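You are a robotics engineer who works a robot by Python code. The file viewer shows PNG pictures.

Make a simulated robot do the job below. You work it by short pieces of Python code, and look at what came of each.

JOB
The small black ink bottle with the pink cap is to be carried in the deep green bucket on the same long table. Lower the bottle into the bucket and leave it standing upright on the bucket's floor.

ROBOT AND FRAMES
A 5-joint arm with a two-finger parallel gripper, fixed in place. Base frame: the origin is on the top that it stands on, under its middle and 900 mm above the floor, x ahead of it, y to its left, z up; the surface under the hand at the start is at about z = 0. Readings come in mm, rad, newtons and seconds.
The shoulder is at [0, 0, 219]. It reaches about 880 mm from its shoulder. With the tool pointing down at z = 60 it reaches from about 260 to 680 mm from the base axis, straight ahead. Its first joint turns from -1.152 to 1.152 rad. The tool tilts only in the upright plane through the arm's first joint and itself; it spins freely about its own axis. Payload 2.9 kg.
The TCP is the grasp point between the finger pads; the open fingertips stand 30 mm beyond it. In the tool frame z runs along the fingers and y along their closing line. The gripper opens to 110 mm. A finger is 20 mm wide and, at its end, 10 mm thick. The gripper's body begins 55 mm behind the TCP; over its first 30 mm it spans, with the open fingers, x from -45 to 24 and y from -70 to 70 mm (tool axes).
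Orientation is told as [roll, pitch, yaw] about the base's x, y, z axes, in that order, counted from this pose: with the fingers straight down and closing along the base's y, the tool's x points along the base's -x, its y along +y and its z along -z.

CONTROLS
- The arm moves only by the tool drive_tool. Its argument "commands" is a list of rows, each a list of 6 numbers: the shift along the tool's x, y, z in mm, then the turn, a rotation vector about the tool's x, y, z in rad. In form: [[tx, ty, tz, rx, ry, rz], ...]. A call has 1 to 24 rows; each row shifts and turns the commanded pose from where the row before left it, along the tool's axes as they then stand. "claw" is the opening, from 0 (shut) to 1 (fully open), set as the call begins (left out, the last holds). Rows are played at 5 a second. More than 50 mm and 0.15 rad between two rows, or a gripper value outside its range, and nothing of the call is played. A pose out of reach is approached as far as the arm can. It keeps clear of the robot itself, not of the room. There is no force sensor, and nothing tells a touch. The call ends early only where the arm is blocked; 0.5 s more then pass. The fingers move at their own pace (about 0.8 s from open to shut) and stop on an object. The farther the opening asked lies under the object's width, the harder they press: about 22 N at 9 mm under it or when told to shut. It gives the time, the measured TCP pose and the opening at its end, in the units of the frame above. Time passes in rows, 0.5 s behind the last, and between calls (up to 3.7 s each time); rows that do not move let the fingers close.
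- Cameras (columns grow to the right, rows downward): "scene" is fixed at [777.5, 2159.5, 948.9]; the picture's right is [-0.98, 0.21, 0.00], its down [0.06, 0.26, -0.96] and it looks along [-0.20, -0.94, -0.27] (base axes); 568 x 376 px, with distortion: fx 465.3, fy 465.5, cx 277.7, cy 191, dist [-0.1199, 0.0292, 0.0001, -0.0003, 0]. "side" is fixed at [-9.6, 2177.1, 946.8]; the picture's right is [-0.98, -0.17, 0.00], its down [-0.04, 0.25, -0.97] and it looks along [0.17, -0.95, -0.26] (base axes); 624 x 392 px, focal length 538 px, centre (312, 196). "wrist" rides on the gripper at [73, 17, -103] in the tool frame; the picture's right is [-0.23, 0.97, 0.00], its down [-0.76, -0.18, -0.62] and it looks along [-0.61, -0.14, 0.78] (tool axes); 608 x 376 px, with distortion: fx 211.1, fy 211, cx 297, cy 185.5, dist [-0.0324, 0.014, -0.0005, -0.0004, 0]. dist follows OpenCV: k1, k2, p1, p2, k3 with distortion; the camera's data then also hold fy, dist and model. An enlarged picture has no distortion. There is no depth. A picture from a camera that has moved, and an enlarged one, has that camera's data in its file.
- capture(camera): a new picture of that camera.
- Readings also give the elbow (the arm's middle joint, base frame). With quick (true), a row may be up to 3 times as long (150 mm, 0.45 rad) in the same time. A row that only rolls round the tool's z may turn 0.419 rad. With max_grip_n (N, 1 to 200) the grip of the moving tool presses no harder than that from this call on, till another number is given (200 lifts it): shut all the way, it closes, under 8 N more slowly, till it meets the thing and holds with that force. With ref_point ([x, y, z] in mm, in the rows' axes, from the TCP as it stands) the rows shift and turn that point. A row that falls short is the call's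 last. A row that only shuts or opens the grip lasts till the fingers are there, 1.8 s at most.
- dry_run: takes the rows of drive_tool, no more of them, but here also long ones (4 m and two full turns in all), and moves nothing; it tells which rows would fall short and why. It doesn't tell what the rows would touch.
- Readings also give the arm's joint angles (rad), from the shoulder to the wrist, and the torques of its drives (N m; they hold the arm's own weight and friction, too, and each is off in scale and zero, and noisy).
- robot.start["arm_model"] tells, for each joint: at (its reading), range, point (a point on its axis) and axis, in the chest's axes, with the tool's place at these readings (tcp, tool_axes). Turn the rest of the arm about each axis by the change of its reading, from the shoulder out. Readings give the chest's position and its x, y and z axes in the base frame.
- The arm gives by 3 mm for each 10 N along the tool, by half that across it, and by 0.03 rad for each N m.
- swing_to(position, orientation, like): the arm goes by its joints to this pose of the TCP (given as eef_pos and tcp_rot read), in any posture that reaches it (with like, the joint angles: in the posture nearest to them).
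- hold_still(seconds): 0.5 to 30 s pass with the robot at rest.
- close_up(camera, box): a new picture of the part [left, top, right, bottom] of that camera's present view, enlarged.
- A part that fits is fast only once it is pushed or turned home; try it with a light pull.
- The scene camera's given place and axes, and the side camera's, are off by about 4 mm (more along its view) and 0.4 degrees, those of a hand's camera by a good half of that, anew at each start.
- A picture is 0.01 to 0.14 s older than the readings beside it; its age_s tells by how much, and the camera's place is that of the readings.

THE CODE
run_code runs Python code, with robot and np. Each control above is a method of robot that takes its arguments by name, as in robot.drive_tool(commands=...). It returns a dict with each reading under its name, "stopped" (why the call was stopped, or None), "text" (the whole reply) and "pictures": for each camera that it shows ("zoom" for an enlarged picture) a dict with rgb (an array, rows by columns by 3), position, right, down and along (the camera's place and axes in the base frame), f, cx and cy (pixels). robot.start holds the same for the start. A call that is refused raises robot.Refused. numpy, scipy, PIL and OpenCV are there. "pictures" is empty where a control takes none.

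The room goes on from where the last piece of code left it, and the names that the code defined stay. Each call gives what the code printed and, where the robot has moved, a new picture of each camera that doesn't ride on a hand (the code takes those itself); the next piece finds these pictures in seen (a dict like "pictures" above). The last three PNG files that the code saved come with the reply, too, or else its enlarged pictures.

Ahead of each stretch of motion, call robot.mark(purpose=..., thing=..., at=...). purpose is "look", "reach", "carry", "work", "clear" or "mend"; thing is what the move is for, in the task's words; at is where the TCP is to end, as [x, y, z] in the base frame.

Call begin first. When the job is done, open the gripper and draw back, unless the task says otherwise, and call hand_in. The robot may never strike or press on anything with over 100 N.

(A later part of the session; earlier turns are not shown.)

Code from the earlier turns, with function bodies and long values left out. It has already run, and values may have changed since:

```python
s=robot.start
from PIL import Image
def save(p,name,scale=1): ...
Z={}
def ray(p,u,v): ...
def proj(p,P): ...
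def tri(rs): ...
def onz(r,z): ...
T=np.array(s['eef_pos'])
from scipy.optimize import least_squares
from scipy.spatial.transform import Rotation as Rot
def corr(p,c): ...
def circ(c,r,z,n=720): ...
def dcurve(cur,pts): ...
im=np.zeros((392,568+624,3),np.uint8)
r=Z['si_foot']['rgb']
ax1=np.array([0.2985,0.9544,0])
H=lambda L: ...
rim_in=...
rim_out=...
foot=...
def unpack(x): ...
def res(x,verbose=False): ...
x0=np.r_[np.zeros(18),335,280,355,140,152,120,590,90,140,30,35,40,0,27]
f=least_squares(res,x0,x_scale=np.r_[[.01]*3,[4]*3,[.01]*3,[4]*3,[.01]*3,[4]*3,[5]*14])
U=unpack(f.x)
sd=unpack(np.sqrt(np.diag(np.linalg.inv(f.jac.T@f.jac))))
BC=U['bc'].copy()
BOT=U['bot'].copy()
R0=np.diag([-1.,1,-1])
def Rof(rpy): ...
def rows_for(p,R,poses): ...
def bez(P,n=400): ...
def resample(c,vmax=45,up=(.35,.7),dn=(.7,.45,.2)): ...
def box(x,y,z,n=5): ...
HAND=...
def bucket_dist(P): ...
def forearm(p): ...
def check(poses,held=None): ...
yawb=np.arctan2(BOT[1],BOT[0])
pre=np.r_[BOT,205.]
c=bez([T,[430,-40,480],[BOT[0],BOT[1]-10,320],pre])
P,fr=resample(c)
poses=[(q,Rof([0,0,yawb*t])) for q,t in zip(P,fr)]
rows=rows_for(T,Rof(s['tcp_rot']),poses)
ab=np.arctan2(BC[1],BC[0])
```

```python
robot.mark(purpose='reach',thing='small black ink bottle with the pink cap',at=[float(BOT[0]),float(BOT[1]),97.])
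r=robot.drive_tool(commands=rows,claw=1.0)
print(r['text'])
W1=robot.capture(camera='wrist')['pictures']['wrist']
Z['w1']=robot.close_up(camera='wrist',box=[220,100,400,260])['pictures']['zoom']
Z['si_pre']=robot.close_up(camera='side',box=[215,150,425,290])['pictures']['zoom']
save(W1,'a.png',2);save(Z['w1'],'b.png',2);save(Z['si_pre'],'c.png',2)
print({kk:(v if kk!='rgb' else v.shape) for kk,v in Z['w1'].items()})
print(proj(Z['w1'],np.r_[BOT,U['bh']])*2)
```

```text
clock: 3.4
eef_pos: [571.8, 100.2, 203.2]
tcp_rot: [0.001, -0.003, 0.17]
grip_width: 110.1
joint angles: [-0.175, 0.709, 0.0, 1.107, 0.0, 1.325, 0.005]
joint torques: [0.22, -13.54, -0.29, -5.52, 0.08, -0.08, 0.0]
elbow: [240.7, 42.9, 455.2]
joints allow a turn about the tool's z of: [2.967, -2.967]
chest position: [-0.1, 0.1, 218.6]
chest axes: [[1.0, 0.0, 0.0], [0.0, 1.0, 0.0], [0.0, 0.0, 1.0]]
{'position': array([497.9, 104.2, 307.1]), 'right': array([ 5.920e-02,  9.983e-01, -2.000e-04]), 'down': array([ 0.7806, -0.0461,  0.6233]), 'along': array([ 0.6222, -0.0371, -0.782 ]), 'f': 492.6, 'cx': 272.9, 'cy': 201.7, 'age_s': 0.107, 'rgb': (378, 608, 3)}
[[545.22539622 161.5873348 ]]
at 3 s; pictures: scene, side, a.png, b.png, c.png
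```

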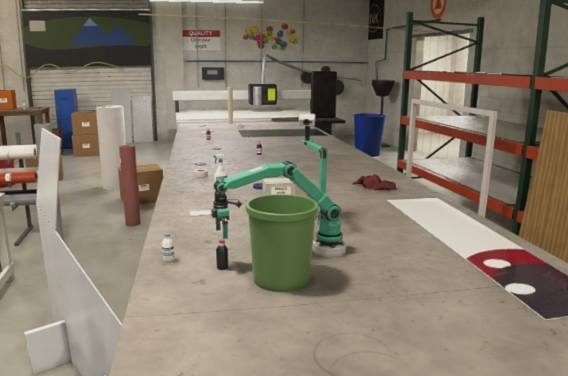

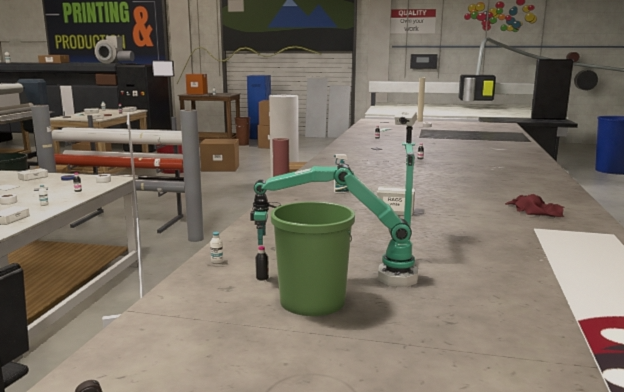

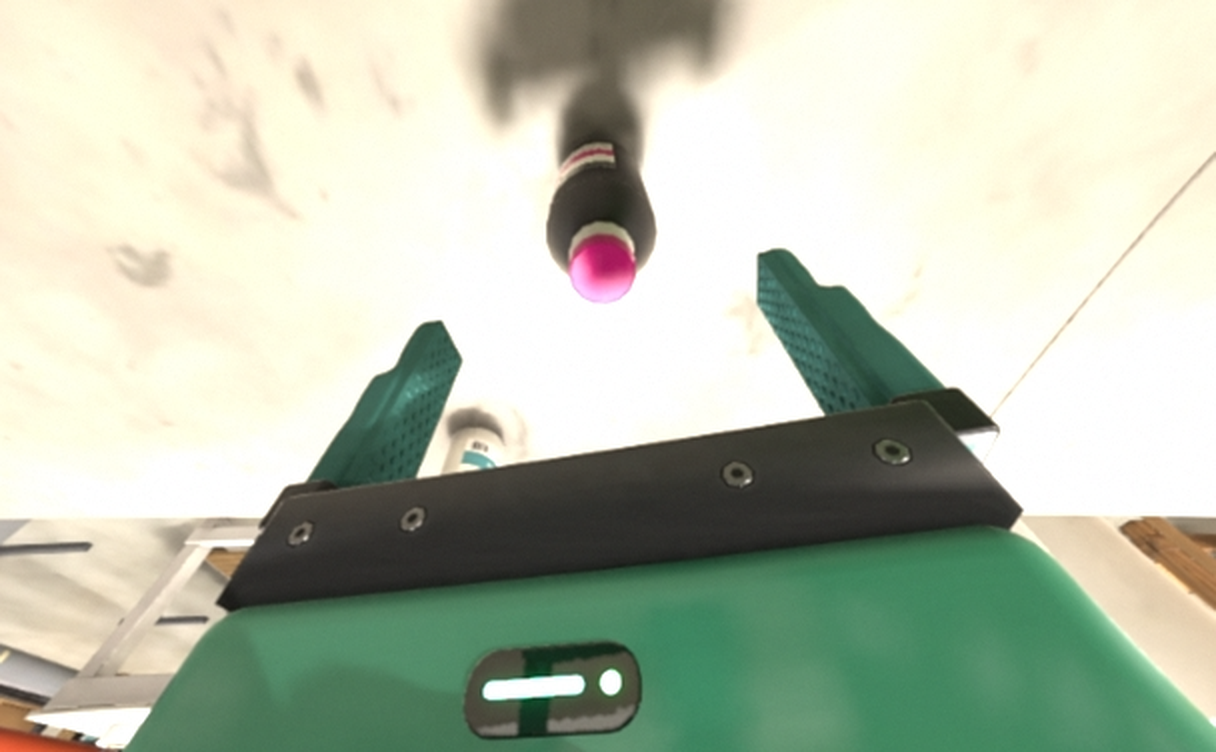

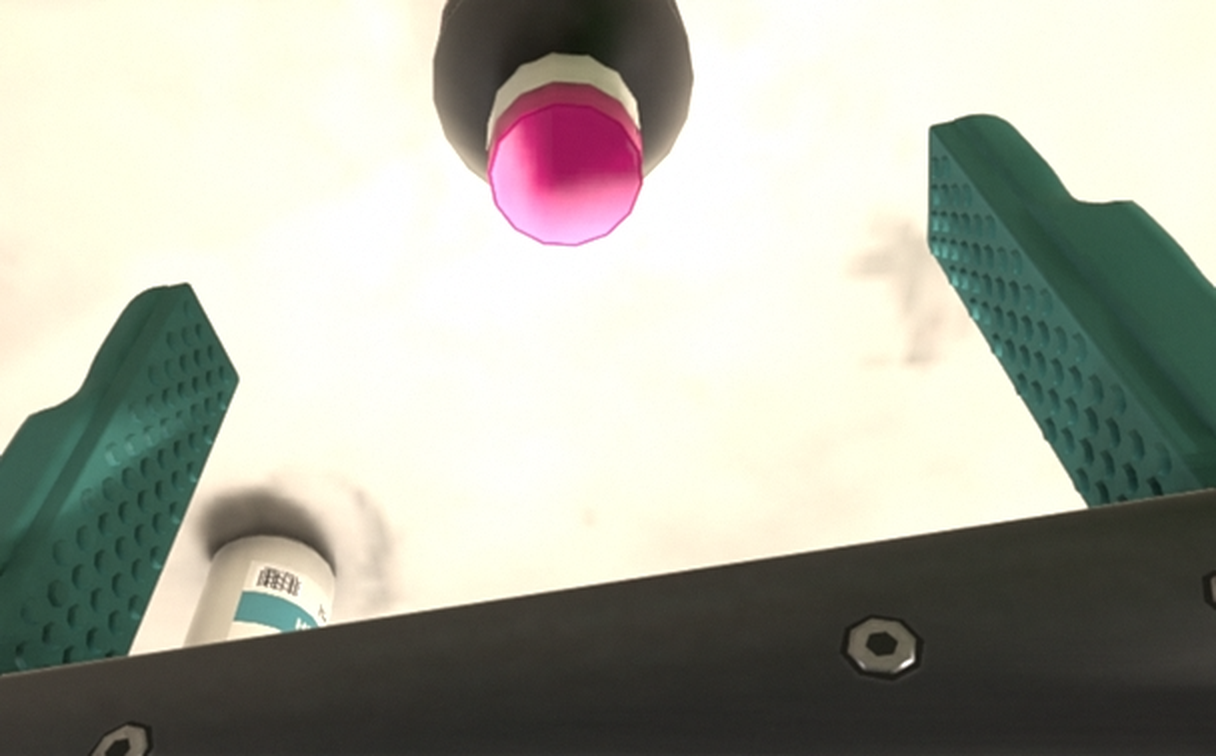

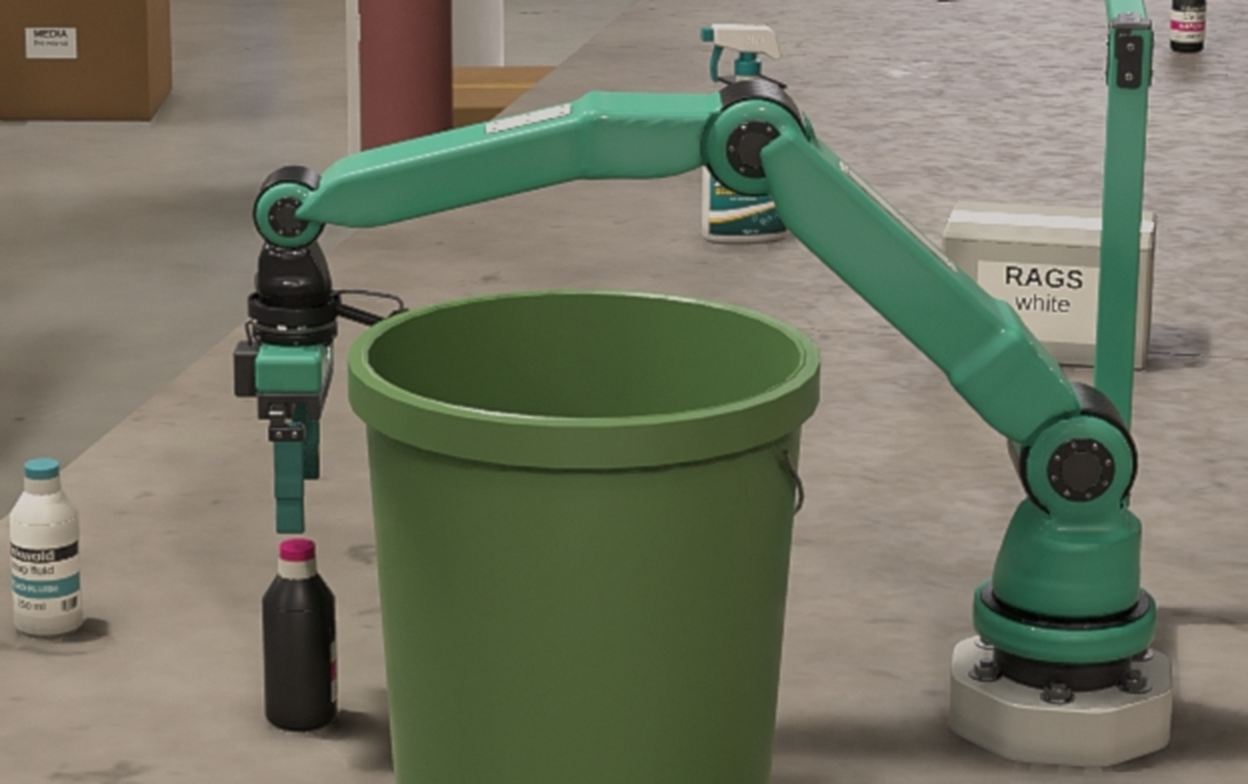

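```python
p1=np.array(r['eef_pos']);R1=Rof(r['tcp_rot']);c=Z['w1']
obs={(10,-55,30):(188,284),(-10,-55,30):(239,379),(10,55,30):(930,128),(-10,55,30):(929,247)}
for k,v in obs.items():
    o,d=ray(c,v[0]/2,v[1]/2);ot=R1.T@(o-p1);dt=R1.T@d
    print(k,v,(proj(c,p1+R1@np.array(k))[0]*2).round(0),(ot+dt*(30-ot[2])/dt[2]).round(1))
print('cap',onz(ray(c,565/2,174/2),U['bh']))
l=onz(ray(c,489/2,174/2),U['bh']);rr_=onz(ray(c,642/2,174/2),U['bh']);print('cap dia',np.linalg.norm(l-rr_))
for k,a_,b_,sh in(('sc_bot',517,605,(477,651,290)),('si_bot',568,670,(520,724,315))):
    cc=corr(Z[k],U[k[:2]]);d=(np.r_[BOT,140]-cc['position'])@cc['along']
    print(k,'cap dia',(b_-a_)/2*d/cc['f'],'body',(sh[1]-sh[0])/2*(d+10)/cc['f'])
    zs=np.arange(60,150,.5);v=proj(cc,np.c_[np.tile(BOT,(len(zs),1)),zs])[:,1]*2
    print('shoulder z',np.interp(-sh[2]+5,-v,zs))
print(tri([ray(c,565/2,174/2),ray(corr(Z['sc_bot'],U['sc']),561/2,159/2),ray(corr(Z['si_bot'],U['si']),619/2,162/2)]))
check([(np.r_[574,103,z],Rof([0,0,yawb])) for z in (150,120,97)])
```

```text
(10, -55, 30) (188, 284) [188. 252.] [  4.7 -57.6  30. ]
(-10, -55, 30) (239, 379) [242. 355.] [-14.6 -57.6  30. ]
(10, 55, 30) (930, 128) [918.  95.] [ 4.7 56.7 30. ]
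(-10, 55, 30) (929, 247) [918. 221.] [-15.   56.7  30. ]
cap [576.43483038 102.97101016 142.21430669]
cap dia 27.620249387834455
sc_bot cap dia 27.984570752591114 body 55.58514904278766
shoulder z 99.54081141323991
si_bot cap dia 27.72166298617911 body 55.68616576951557
shoulder z 98.95510530877682
(array([574.02525915, 102.97089571, 143.81351595]), [np.float64(1.487829214849484), np.float64(0.30019790882593905), np.float64(1.2434476068435643)])
[574 103 150] hand 52 arm 33 D 598 fe -16
[574 103 120] hand 49 arm 24 D 592 fe -20
[574 103  97] hand 49 arm 21 D 589 fe -23
at 3 s; pictures: none, as the robot has not moved
```

```python
a=corr(Z['sc_hand'],U['sc']);b=corr(Z['si_hand'],U['si'])
E0=np.array([34.6,-11.3,553.3]);Wr0=T+[0,0,201];dd=(Wr0-E0)/np.linalg.norm(Wr0-E0);nn=np.cross(ax1,dd)
for n,pa,pb in(('kink top',(884,372),(820,364)),('kink bottom',(822,433),(752,427)),('tip',(468,172),(404,138)),('elbow notch',(1015,490),(960,517))):
    X,e=tri([ray(a,pa[0]/2,pa[1]/2),ray(b,pb[0]/2,pb[1]/2)])
    print(n,X.round(1),np.round(e,1),'along',((X-E0)@dd).round(1),'lat',((X-E0)@ax1).round(1),'n',((X-E0)@nn).round(1))
print(nn)
for uv in((530,258),(600,303),(700,365),(822,440),(900,505),(960,540)):
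    o,d=ray(a,uv[0]/2,uv[1]/2);X=o+d*(30-(o-E0)@ax1)/(d@ax1);print('underside along',((X-E0)@dd).round(1),'n',((X-E0)@nn).round(1))
for uv in((658,342),(633,372),(620,318)):
    o,d=ray(a,uv[0]/2,uv[1]/2);X=o+d*(T[1]+25-o[1])/d[1];print('camera corner (tool)',(R0@(X-T)).round(1))
```

```text
kink top [113.3   4.7 658.8] [2.6 2.6] along 118.7 lat 38.8 n -44.9
kink bottom [142.4  -0.8 629.4] [2.8 2.8] along 125.5 lat 42.2 n -3.9
tip [306.  -59.3 749.7] [0.1 0.1] along 336.7 lat 35.2 n -0.9
elbow notch [ 49.9  20.4 598.9] [0.2 0.2] along 30.8 lat 34.8 n -34.1
[ 0.55492789 -0.17356033 -0.81357815]
underside along 288.2 n 15.7
underside along 247.9 n 13.1
underside along 190.7 n 8.5
underside along 120.9 n 2.6
underside along 71.0 n 5.6
underside along 37.0 n 1.9
camera corner (tool) [  94.6   25.  -111.4]
camera corner (tool) [ 82.   25.  -96.9]
camera corner (tool) [  75.1   25.  -123.7]
at 3 s; pictures: none, as the robot has not moved
```

```python
BOT=np.array([574.3,102.9]);yawb=np.arctan2(BOT[1],BOT[0])
Rc=Rof([0,0,0.1718])
Rg=Rof([0,0,yawb])
pts=[np.r_[p1[:2]*.5+BOT*.5,186],np.r_[BOT,155],np.r_[BOT,124],np.r_[BOT,105],np.r_[BOT,97.5]]
rows=rows_for(p1,Rc,[(q,Rg) for q in pts])
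r=robot.drive_tool(commands=rows)
print(r['text'])
W2=robot.capture(camera='wrist')['pictures']['wrist']
Z['si_g']=robot.close_up(camera='side',box=[215,190,375,290])['pictures']['zoom']
Z['sc_g']=robot.close_up(camera='scene',box=[180,215,265,275])['pictures']['zoom']
save(W2,'a.png',2);save(Z['si_g'],'b.png',2);save(Z['sc_g'],'c.png',2)
```

```text
clock: 5.0
eef_pos: [574.4, 101.9, 98.6]
tcp_rot: [0.001, -0.003, 0.179]
grip_width: 110.1
joint angles: [-0.176, 0.819, 0.0, 1.23, 0.0, 1.089, -0.002]
joint torques: [0.47, -13.66, -0.24, -5.2, 0.04, -0.05, -0.05]
elbow: [261.3, 47.8, 430.7]
joints allow a turn about the tool's z of: [2.967, -2.967]
chest position: [-0.1, 0.1, 218.6]
chest axes: [[1.0, 0.0, 0.0], [0.0, 1.0, 0.0], [0.0, 0.0, 1.0]]
at 5 s; pictures: scene, side, a.png, b.png, c.png
```

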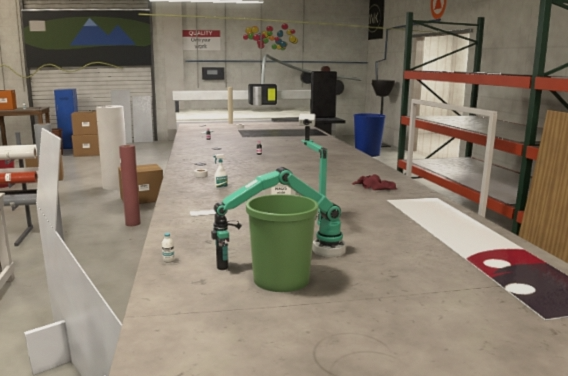

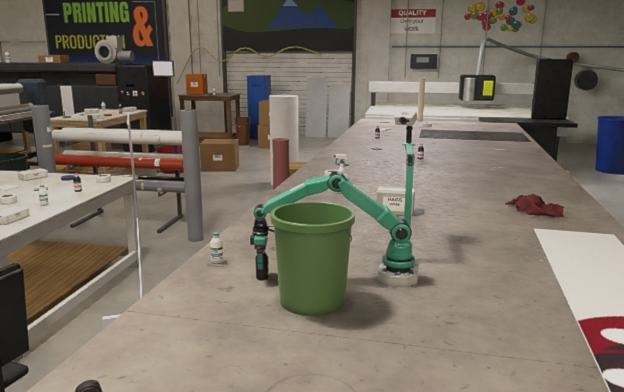

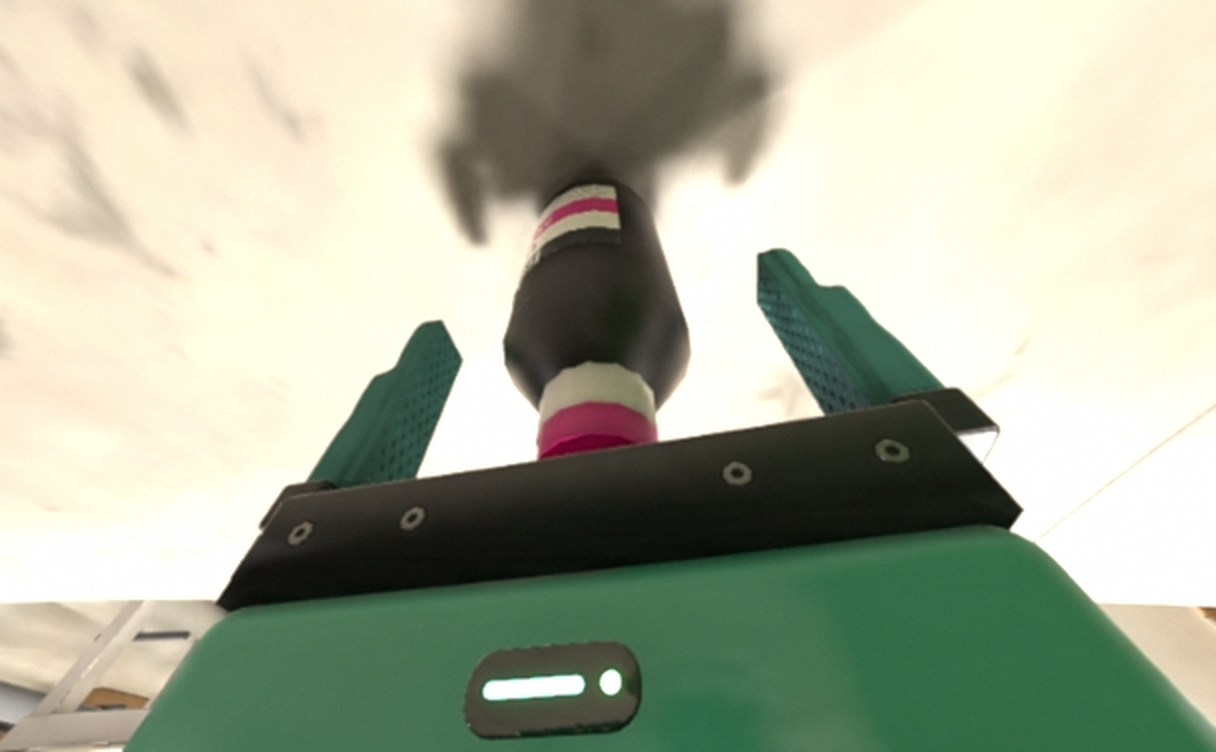

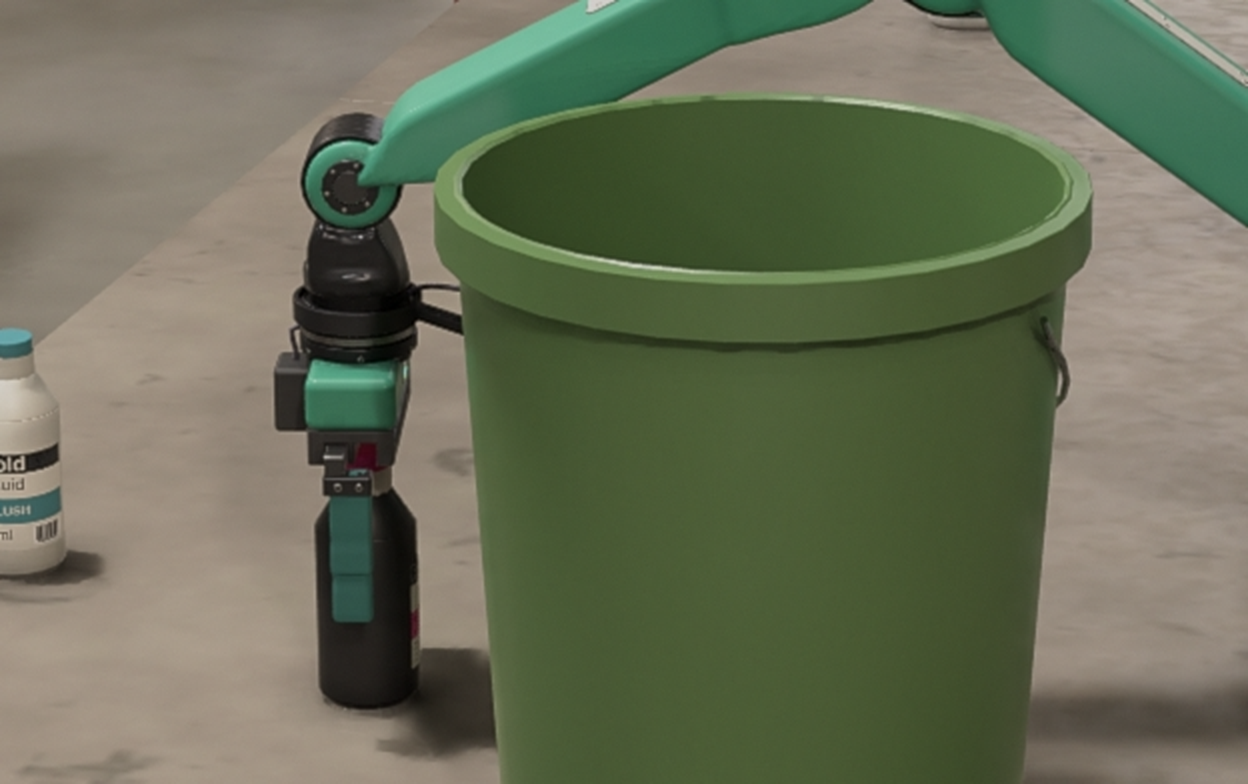

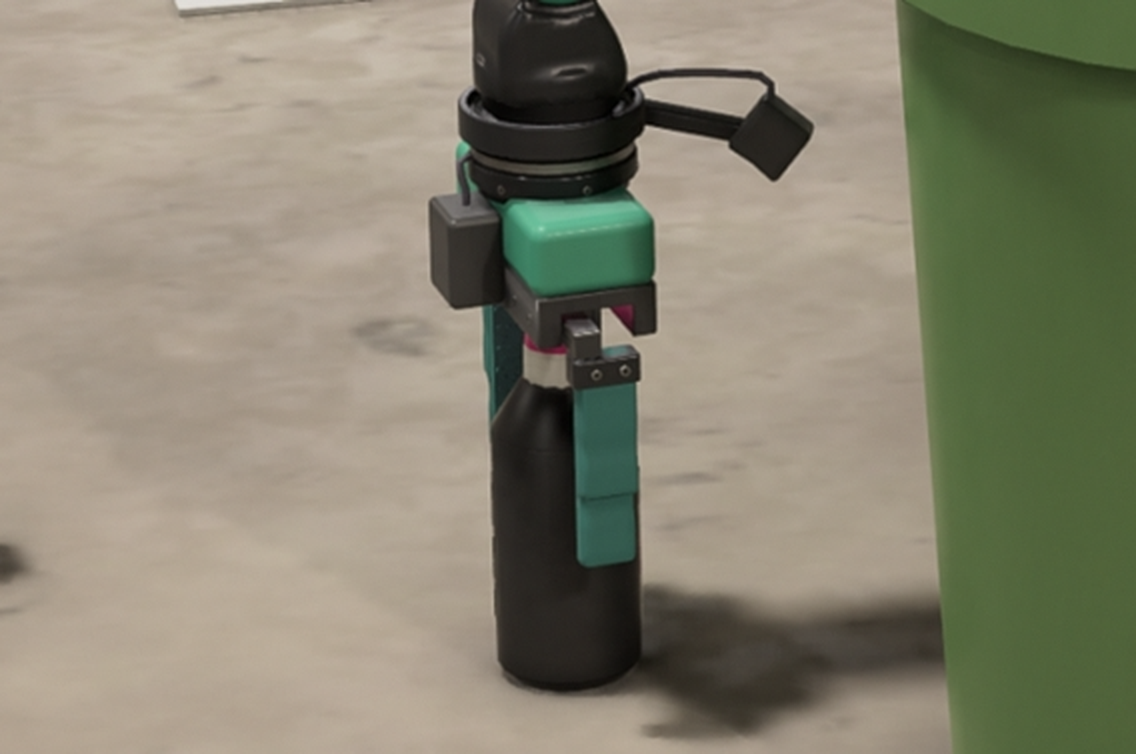

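```python
r=robot.drive_tool(commands=[[0,0,0,0,0,0]],claw=0.0)
print(r['text']);rg=r
pg=np.array(r['eef_pos']);Rgm=Rof(r['tcp_rot'])
W3=robot.capture(camera='wrist')['pictures']['wrist']
Z['w_held0']=robot.close_up(camera='wrist',box=[200,70,400,240])['pictures']['zoom']
Z['sc_g2']=robot.close_up(camera='scene',box=[180,215,265,275])['pictures']['zoom']
save(Z['w_held0'],'a.png',2);save(Z['sc_g2'],'b.png',2)
held=np.vstack([circ([0,0],28,z,24) for z in(0,25,50,75,pg[2])]+[np.array([[0,0,pg[2]]])])
def pol(rr,a,z): return np.array([rr*np.cos(a),rr*np.sin(a),z])
ab=np.arctan2(BC[1],BC[0]);ag=np.arctan2(pg[1],pg[0]);rg0=np.hypot(*pg[:2])
# path in (r, r0*angle, z)
from scipy.interpolate import CubicSpline,PchipInterpolator
way=np.array([(rg0,ag,pg[2]),(rg0,ag,150),(565,ag-.005,250),(510,ag-.015,370),(455,ag,462),(432,ag+.10,497),(432,ag+.28,503),(438,ab-.07,500),(440,ab,482)])
Wc=np.array([pol(*w) for w in way]);tt=np.r_[0,np.cumsum(np.linalg.norm(np.diff(Wc,axis=0),axis=1))]
sp=PchipInterpolator(tt,way)(np.linspace(0,tt[-1],600));cur=np.array([pol(*w) for w in sp])
P,fr=resample(cur,vmax=44,up=(.25,.55,.8),dn=(.8,.55,.3))
poses=[(q,Rof([0,0,np.arctan2(q[1],q[0])])) for q in P]
check(poses,held)
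rows=rows_for(pg,Rg,poses);print(len(rows),np.abs(np.array(rows)).max(0))
print(robot.dry_run(commands=rows)['text'])
```

```text
clock: 6.2
eef_pos: [574.5, 101.6, 98.4]
tcp_rot: [0.001, -0.003, 0.179]
grip_width: 55.3
joint angles: [-0.176, 0.82, 0.0, 1.23, 0.0, 1.089, -0.002]
joint torques: [0.03, -13.9, -0.16, -5.33, 0.07, 0.05, 0.02]
elbow: [261.3, 47.8, 430.7]
joints allow a turn about the tool's z of: [2.967, -2.967]
chest position: [-0.1, 0.1, 218.6]
chest axes: [[1.0, 0.0, 0.0], [0.0, 1.0, 0.0], [0.0, 0.0, 1.0]]
[574. 102. 109.] hand 50 arm 23 D 591 fe -21 bottle 130
[574. 102. 132.] hand 52 arm 28 D 595 fe -18 bottle 126
[574. 101. 167.] hand 54 arm 40 D 601 fe -14 bottle 120
[567.  99. 209.] hand 49 arm 62 D 606 fe -9 bottle 113
[557.  96. 250.] hand 45 arm 88 D 611 fe -4 bottle 106
[543.  91. 290.] hand 45 arm 113 D 614 fe 1 bottle 99
[525.  86. 328.] hand 52 arm 136 D 616 fe 5 bottle 91
[506.  82. 366.] hand 45 arm 155 D 619 fe 9 bottle 80
[485.  79. 403.] hand 33 arm 172 D 625 fe 14 bottle 69
[463.  78. 439.] hand 50 arm 187 D 631 fe 20 bottle 56
[439.  84. 474.] hand 83 arm 197 D 639 fe 25 bottle 41
[418. 112. 496.] hand 105 arm 199 D 645 fe 29 bottle 36
[404. 152. 501.] hand 118 arm 194 D 649 fe 30 bottle 42
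[387. 191. 503.] hand 112 arm 192 D 650 fe 31 bottle 45
[369. 230. 502.] hand 111 arm 190 D 651 fe 31 bottle 67
[353. 260. 500.] hand 116 arm 188 D 652 fe 30 bottle 93
[341. 277. 490.] hand 115 arm 193 D 645 fe 28 bottle 103
[335. 285. 482.] hand 113 arm 195 D 640 fe 26 bottle 104
18 [22.29395548 42.5820841  41.96152444  0.          0.          0.0985125 ]
every row is in reach
at 6 s; pictures: scene, side, a.png, b.png
```

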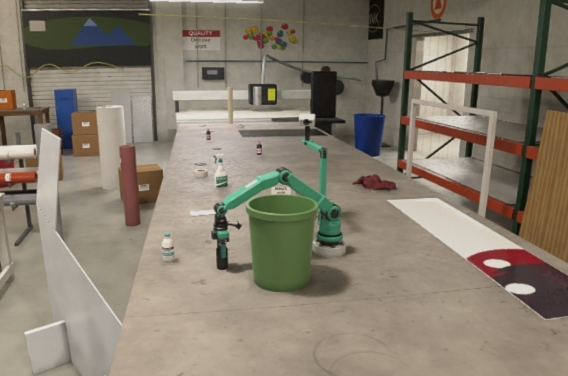

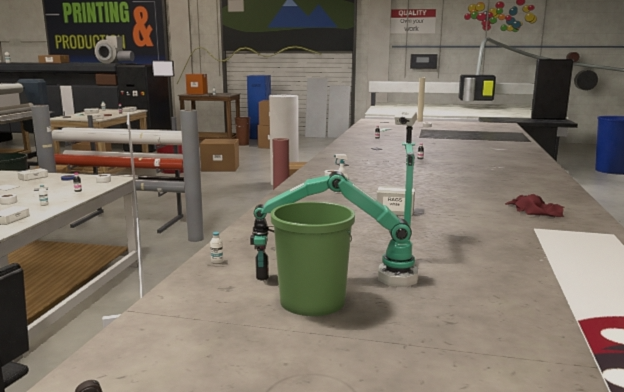

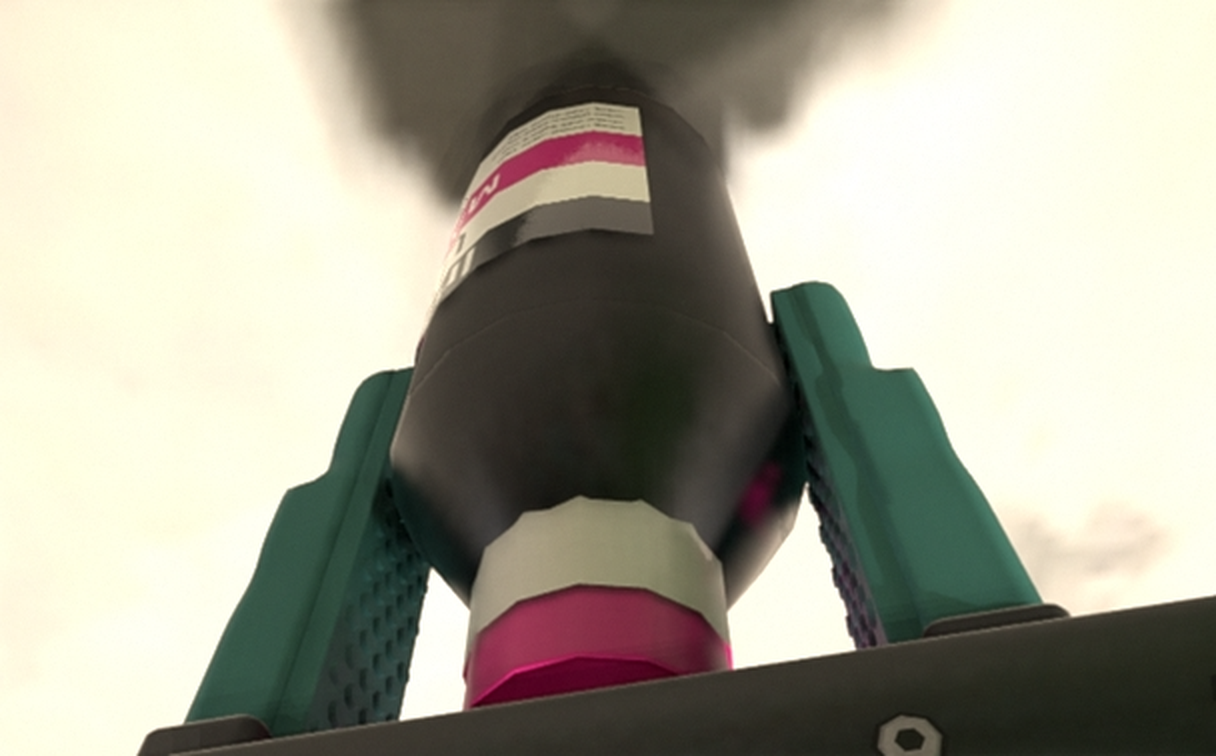

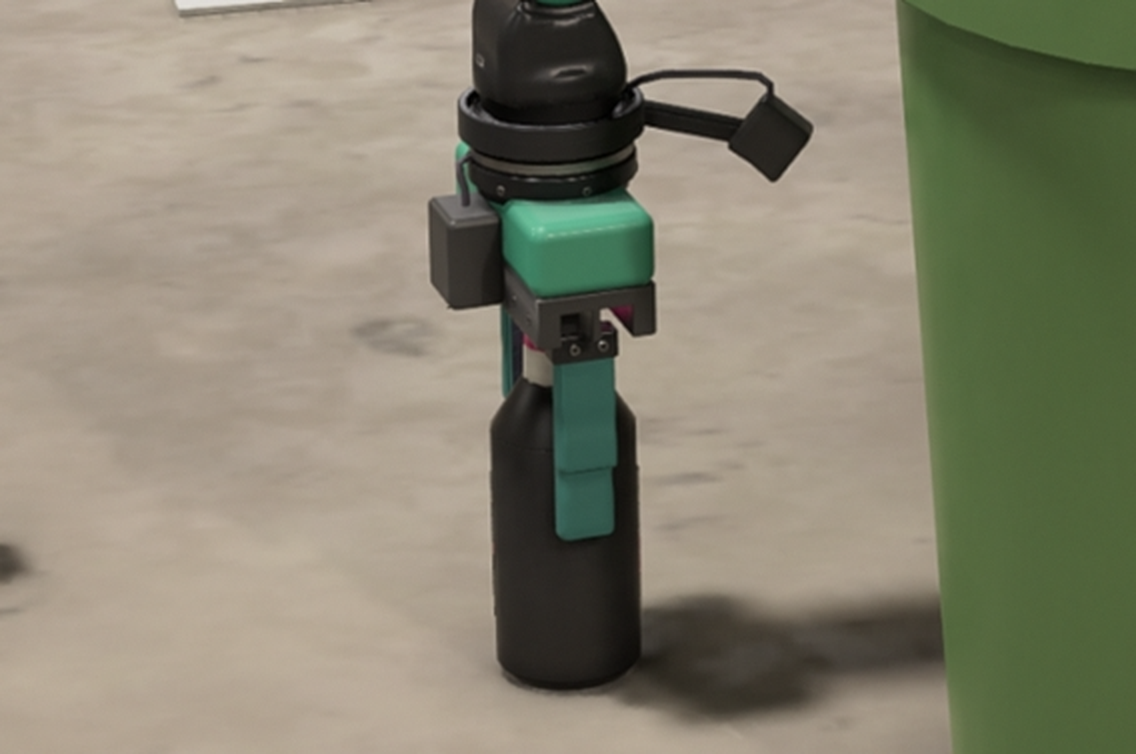

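```python
PL=pol(440,ab,0)
robot.mark(purpose='carry',thing='small black ink bottle with the pink cap',at=[float(PL[0]),float(PL[1]),104.])
r=robot.drive_tool(commands=rows)
print(r['text']);r4=r
W4=robot.capture(camera='wrist')['pictures']['wrist']
Z['w_held1']=robot.close_up(camera='wrist',box=[200,70,400,240])['pictures']['zoom']
Z['si_top']=robot.close_up(camera='side',box=[235,110,415,230])['pictures']['zoom']
save(W4,'a.png',2);save(Z['w_held1'],'b.png',2);save(Z['si_top'],'c.png',2)
```

```text
clock: 10.3
eef_pos: [338.9, 285.6, 481.7]
tcp_rot: [-0.001, 0.0, 0.702]
grip_width: 55.3
joint angles: [-0.7, 0.326, 0.0, 0.869, 0.0, 1.944, -0.002]
joint torques: [-0.3, -11.09, -0.16, -5.78, 0.07, -0.06, 0.08]
elbow: [104.0, 87.6, 531.0]
joints allow a turn about the tool's z of: [2.967, -2.967]
chest position: [-0.1, 0.1, 218.6]
chest axes: [[1.0, 0.0, 0.0], [0.0, 1.0, 0.0], [0.0, 0.0, 1.0]]
at 10 s; pictures: scene, side, a.png, b.png, c.png
```

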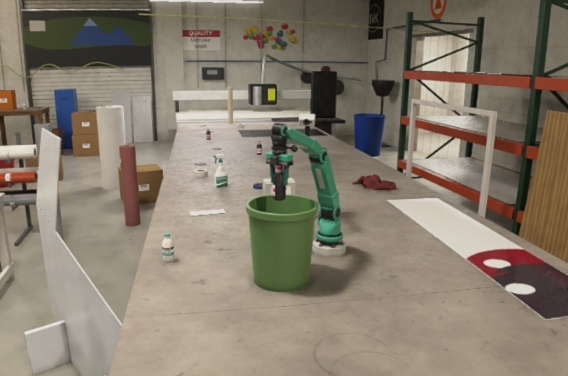

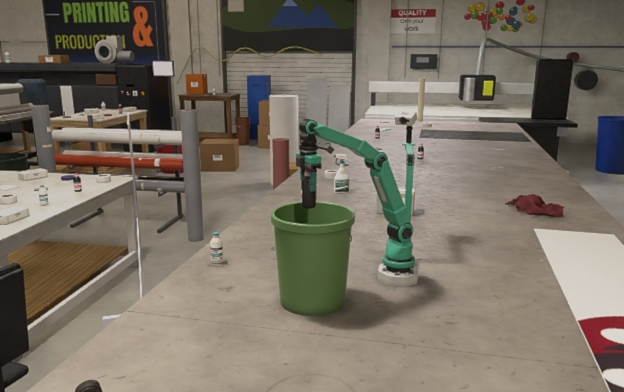

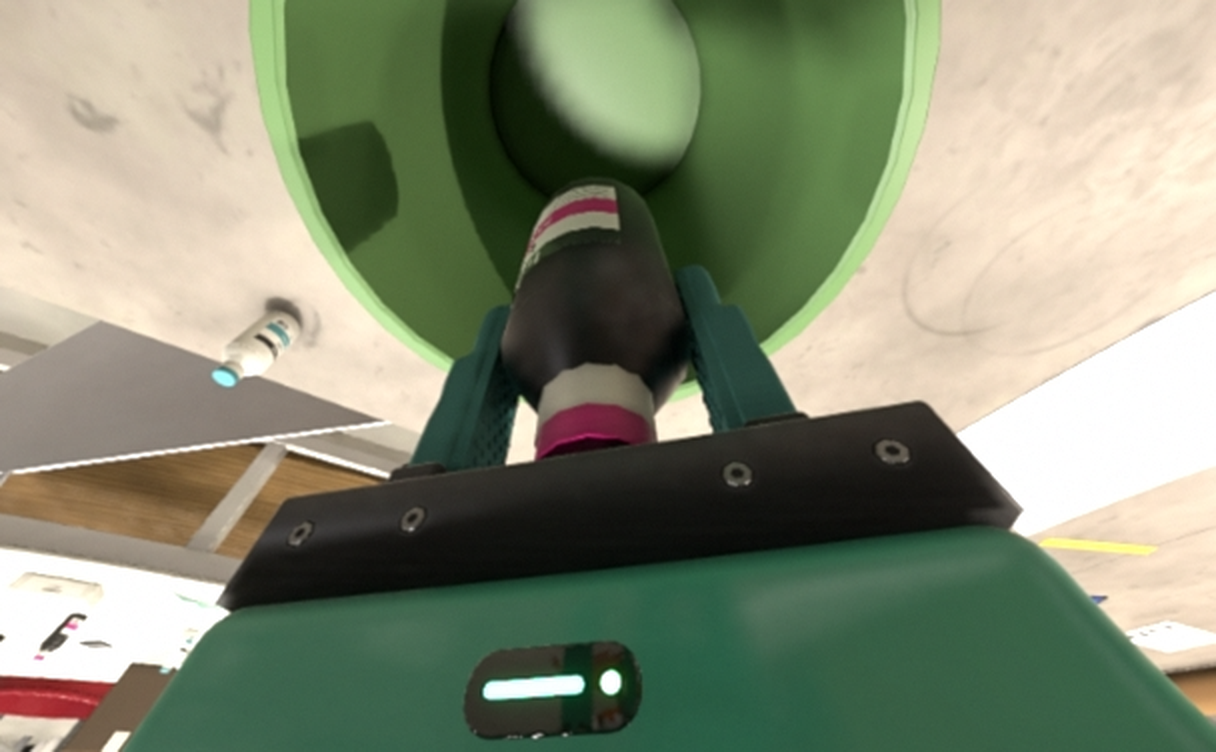

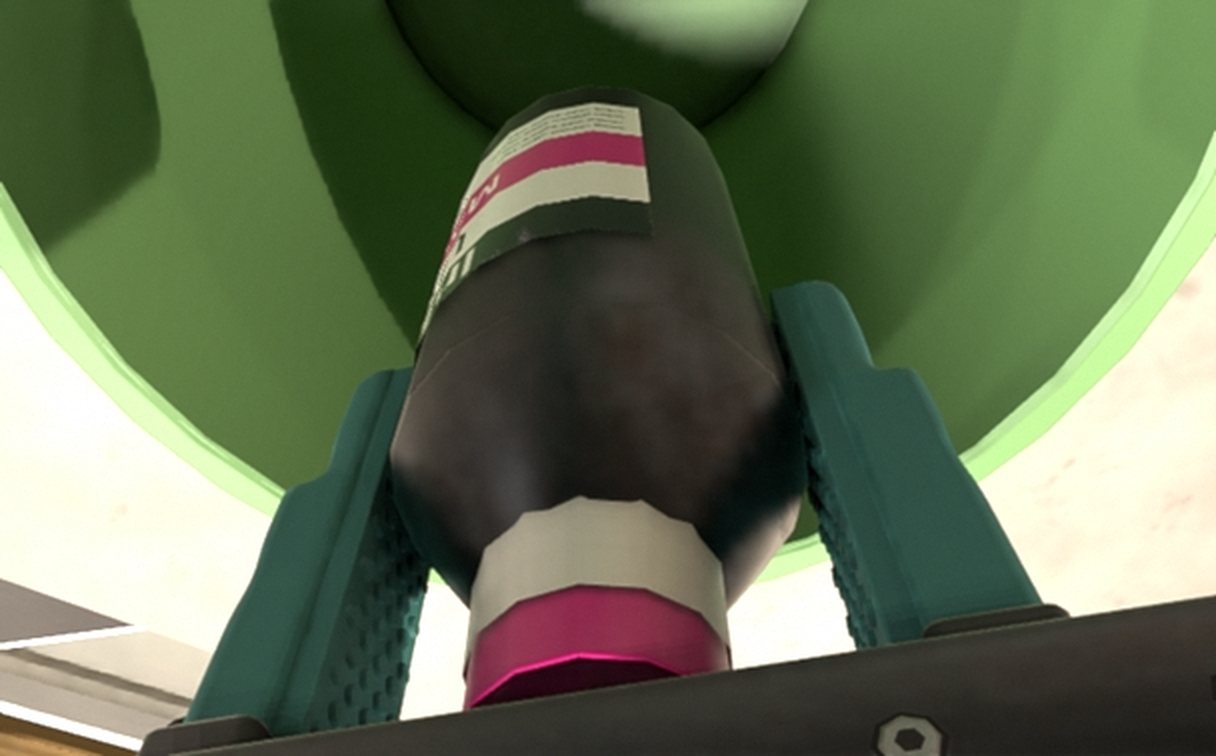

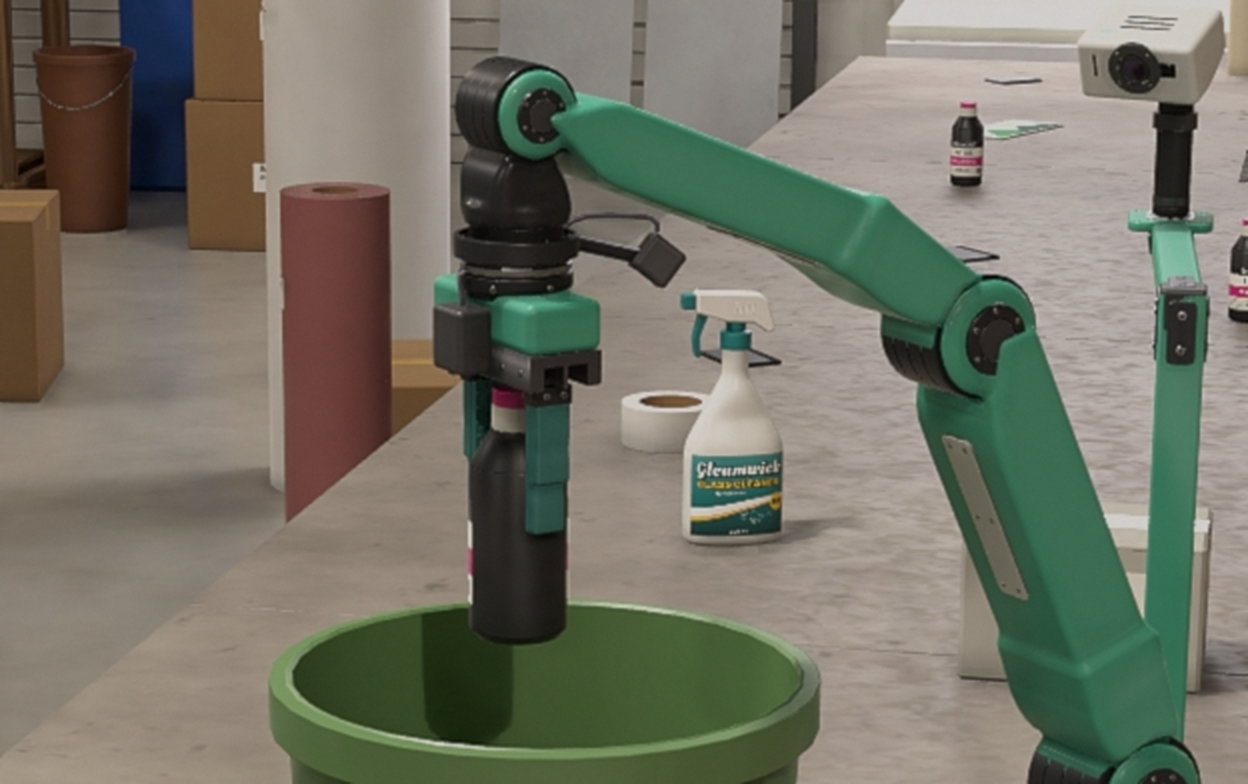

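```python
Z['w_fl']=robot.close_up(camera='wrist',box=[225,0,375,110])['pictures']['zoom']
save(Z['w_fl'],'a.png',2)
ri4=H([(285,5),(288,90),(302,160),(347,255),(400,320),(445,355),(765,340),(820,285),(870,205),(900,110),(907,10)])
ro4=H([(250,5),(256,90),(275,165),(320,250),(380,323),(440,368),(770,355),(830,300),(890,218),(928,110),(941,10)])
for pts_,z in((ri4,360),(ro4,361)):
    X=np.array([onz(ray(W4,*p),z) for p in pts_])
    ff=least_squares(lambda x:np.linalg.norm(X[:,:2]-x[:2],axis=1)-x[2],[324,275,150]);print(ff.x.round(1),ff.fun.round(1))
print({kk:(v if kk!='rgb' else v.shape) for kk,v in Z['w_fl'].items()})
```

```text
[324.9 278.2 145.7] [-0.1 -0.3  0.1 -0.5  0.3  0.6  0.1 -0.9 -0.2  0.3  0.6]
[324.4 277.8 158. ] [-1.   0.3  1.2 -0.4 -0.1 -0.1  0.2 -1.   1.  -0.  -0.2]
{'position': array([271.4, 250.3, 586.2]), 'right': array([-4.563e-01,  8.898e-01, -2.000e-04]), 'down': array([0.695 , 0.3566, 0.6243]), 'along': array([ 0.5557,  0.2848, -0.7812]), 'f': 705.5, 'cx': 293.3, 'cy': 630.8, 'age_s': 0.107, 'rgb': (378, 608, 3)}
at 10 s; pictures: a.png
```

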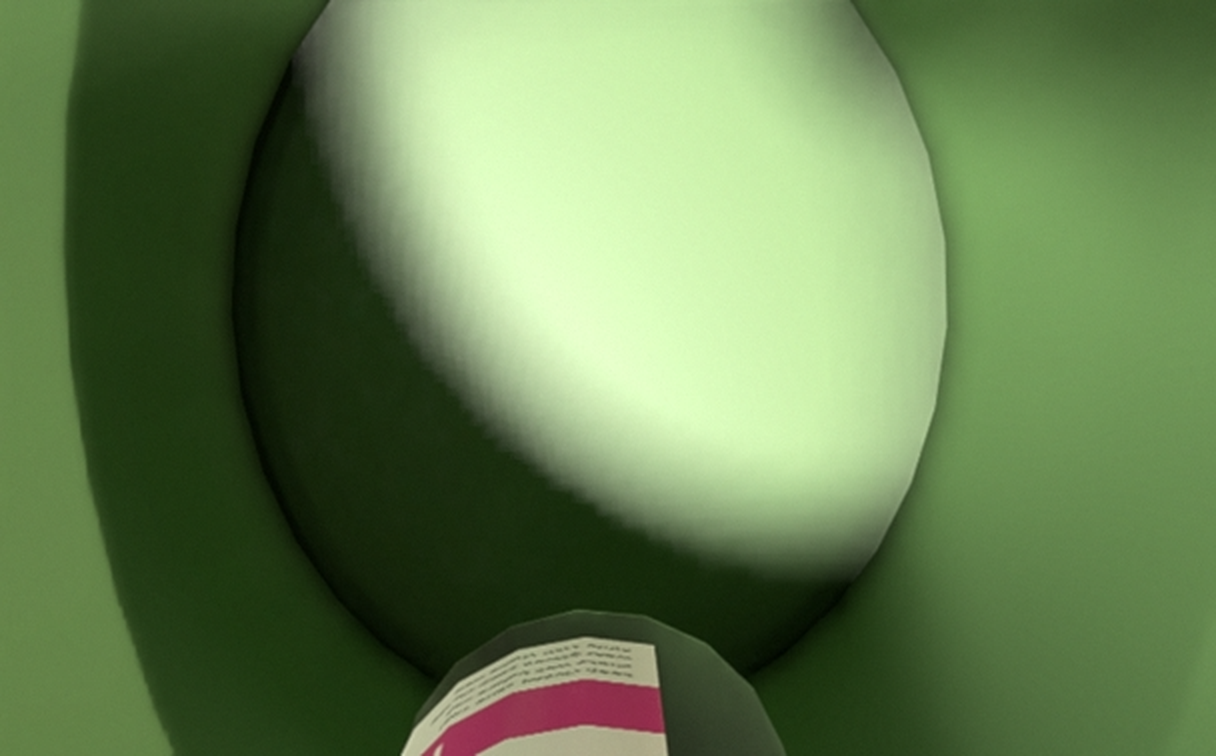

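```python
fl4=H([(329,0),(293,58),(260,135),(237,245),(233,310),(240,385),(262,468),(298,545),(340,603),(400,658),(435,680),(752,672),(810,628),(875,552),(912,482),(936,405),(947,320),(945,240),(928,152),(895,68),(853,0)])
for z in(0,5,10,20,40):
    X=np.array([onz(ray(Z['w_fl'],*p),z) for p in fl4])
    ff=least_squares(lambda x:np.linalg.norm(X[:,:2]-x[:2],axis=1)-x[2],[324,275,150]);print(z,ff.x.round(1),ff.fun.std().round(2))
BC=np.array([324.2,277.0]);ab=np.arctan2(BC[1],BC[0])
p4=np.array(r4['eef_pos'])
PL=pol(442,ab,0);print(PL)
check([(np.r_[PL[:2],z],Rof([0,0,ab])) for z in (400,300,250,200,150,125,104)],held)
```

```text
0 [326.5 279.7 124.5] 0.46
5 [326.1 279.4 123.4] 0.46
10 [325.6 279.2 122.4] 0.46
20 [324.7 278.7 120.2] 0.45
40 [322.8 277.7 116. ] 0.43
[336.04463741 287.1201868    0.        ]
[336. 287. 400.] hand 68 arm 189 D 584 fe 10 bottle 97
[336. 287. 300.] hand 49 arm 140 D 525 fe -7 bottle 91
[336. 287. 250.] hand 46 arm 109 D 499 fe -15 bottle 87
[336. 287. 200.] hand 43 arm 79 D 478 fe -23 bottle 84
[336. 287. 150.] hand 40 arm 52 D 461 fe -31 bottle 81
[336. 287. 125.] hand 39 arm 41 D 455 fe -35 bottle 80
[336. 287. 104.] hand 38 arm 32 D 450 fe -38 bottle 79
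at 10 s; pictures: none, as the robot has not moved
```

```python
Rcur=Rof([0,0,np.arctan2(P[-1][1],P[-1][0])])
c=np.linspace(p4,np.r_[p4[:2],135.],200)
Pd,fr=resample(c,vmax=42,up=(.35,.7),dn=(.8,.55,.3))
rows=rows_for(p4,Rcur,[(q,Rcur) for q in Pd]);print(np.round(rows,1)[:,2])
r=robot.drive_tool(commands=rows)
print(r['text']);r5=r
W5=robot.capture(camera='wrist')['pictures']['wrist']
Z['w_fl2']=robot.close_up(camera='wrist',box=[130,0,470,220])['pictures']['zoom']
Z['si_in']=robot.close_up(camera='side',box=[255,150,415,250])['pictures']['zoom']
save(W5,'a.png',2);save(Z['w_fl2'],'b.png',2);save(Z['si_in'],'c.png',2)
```

```text
[13.9 27.9 39.9 39.9 39.9 39.9 39.9 39.9 31.9 21.9 12. ]
clock: 13.1
eef_pos: [338.8, 284.7, 132.0]
tcp_rot: [-0.001, 0.0, 0.702]
grip_width: 55.3
joint angles: [-0.698, 0.393, 0.0, 1.85, 0.0, 0.897, -0.003]
joint torques: [0.22, -10.44, -0.32, -5.66, 0.08, -0.06, 0.02]
elbow: [120.5, 99.1, 521.6]
joints allow a turn about the tool's z of: [2.967, -2.967]
chest position: [-0.1, 0.1, 218.6]
chest axes: [[1.0, 0.0, 0.0], [0.0, 1.0, 0.0], [0.0, 0.0, 1.0]]
at 13 s; pictures: scene, side, a.png, b.png, c.png
```

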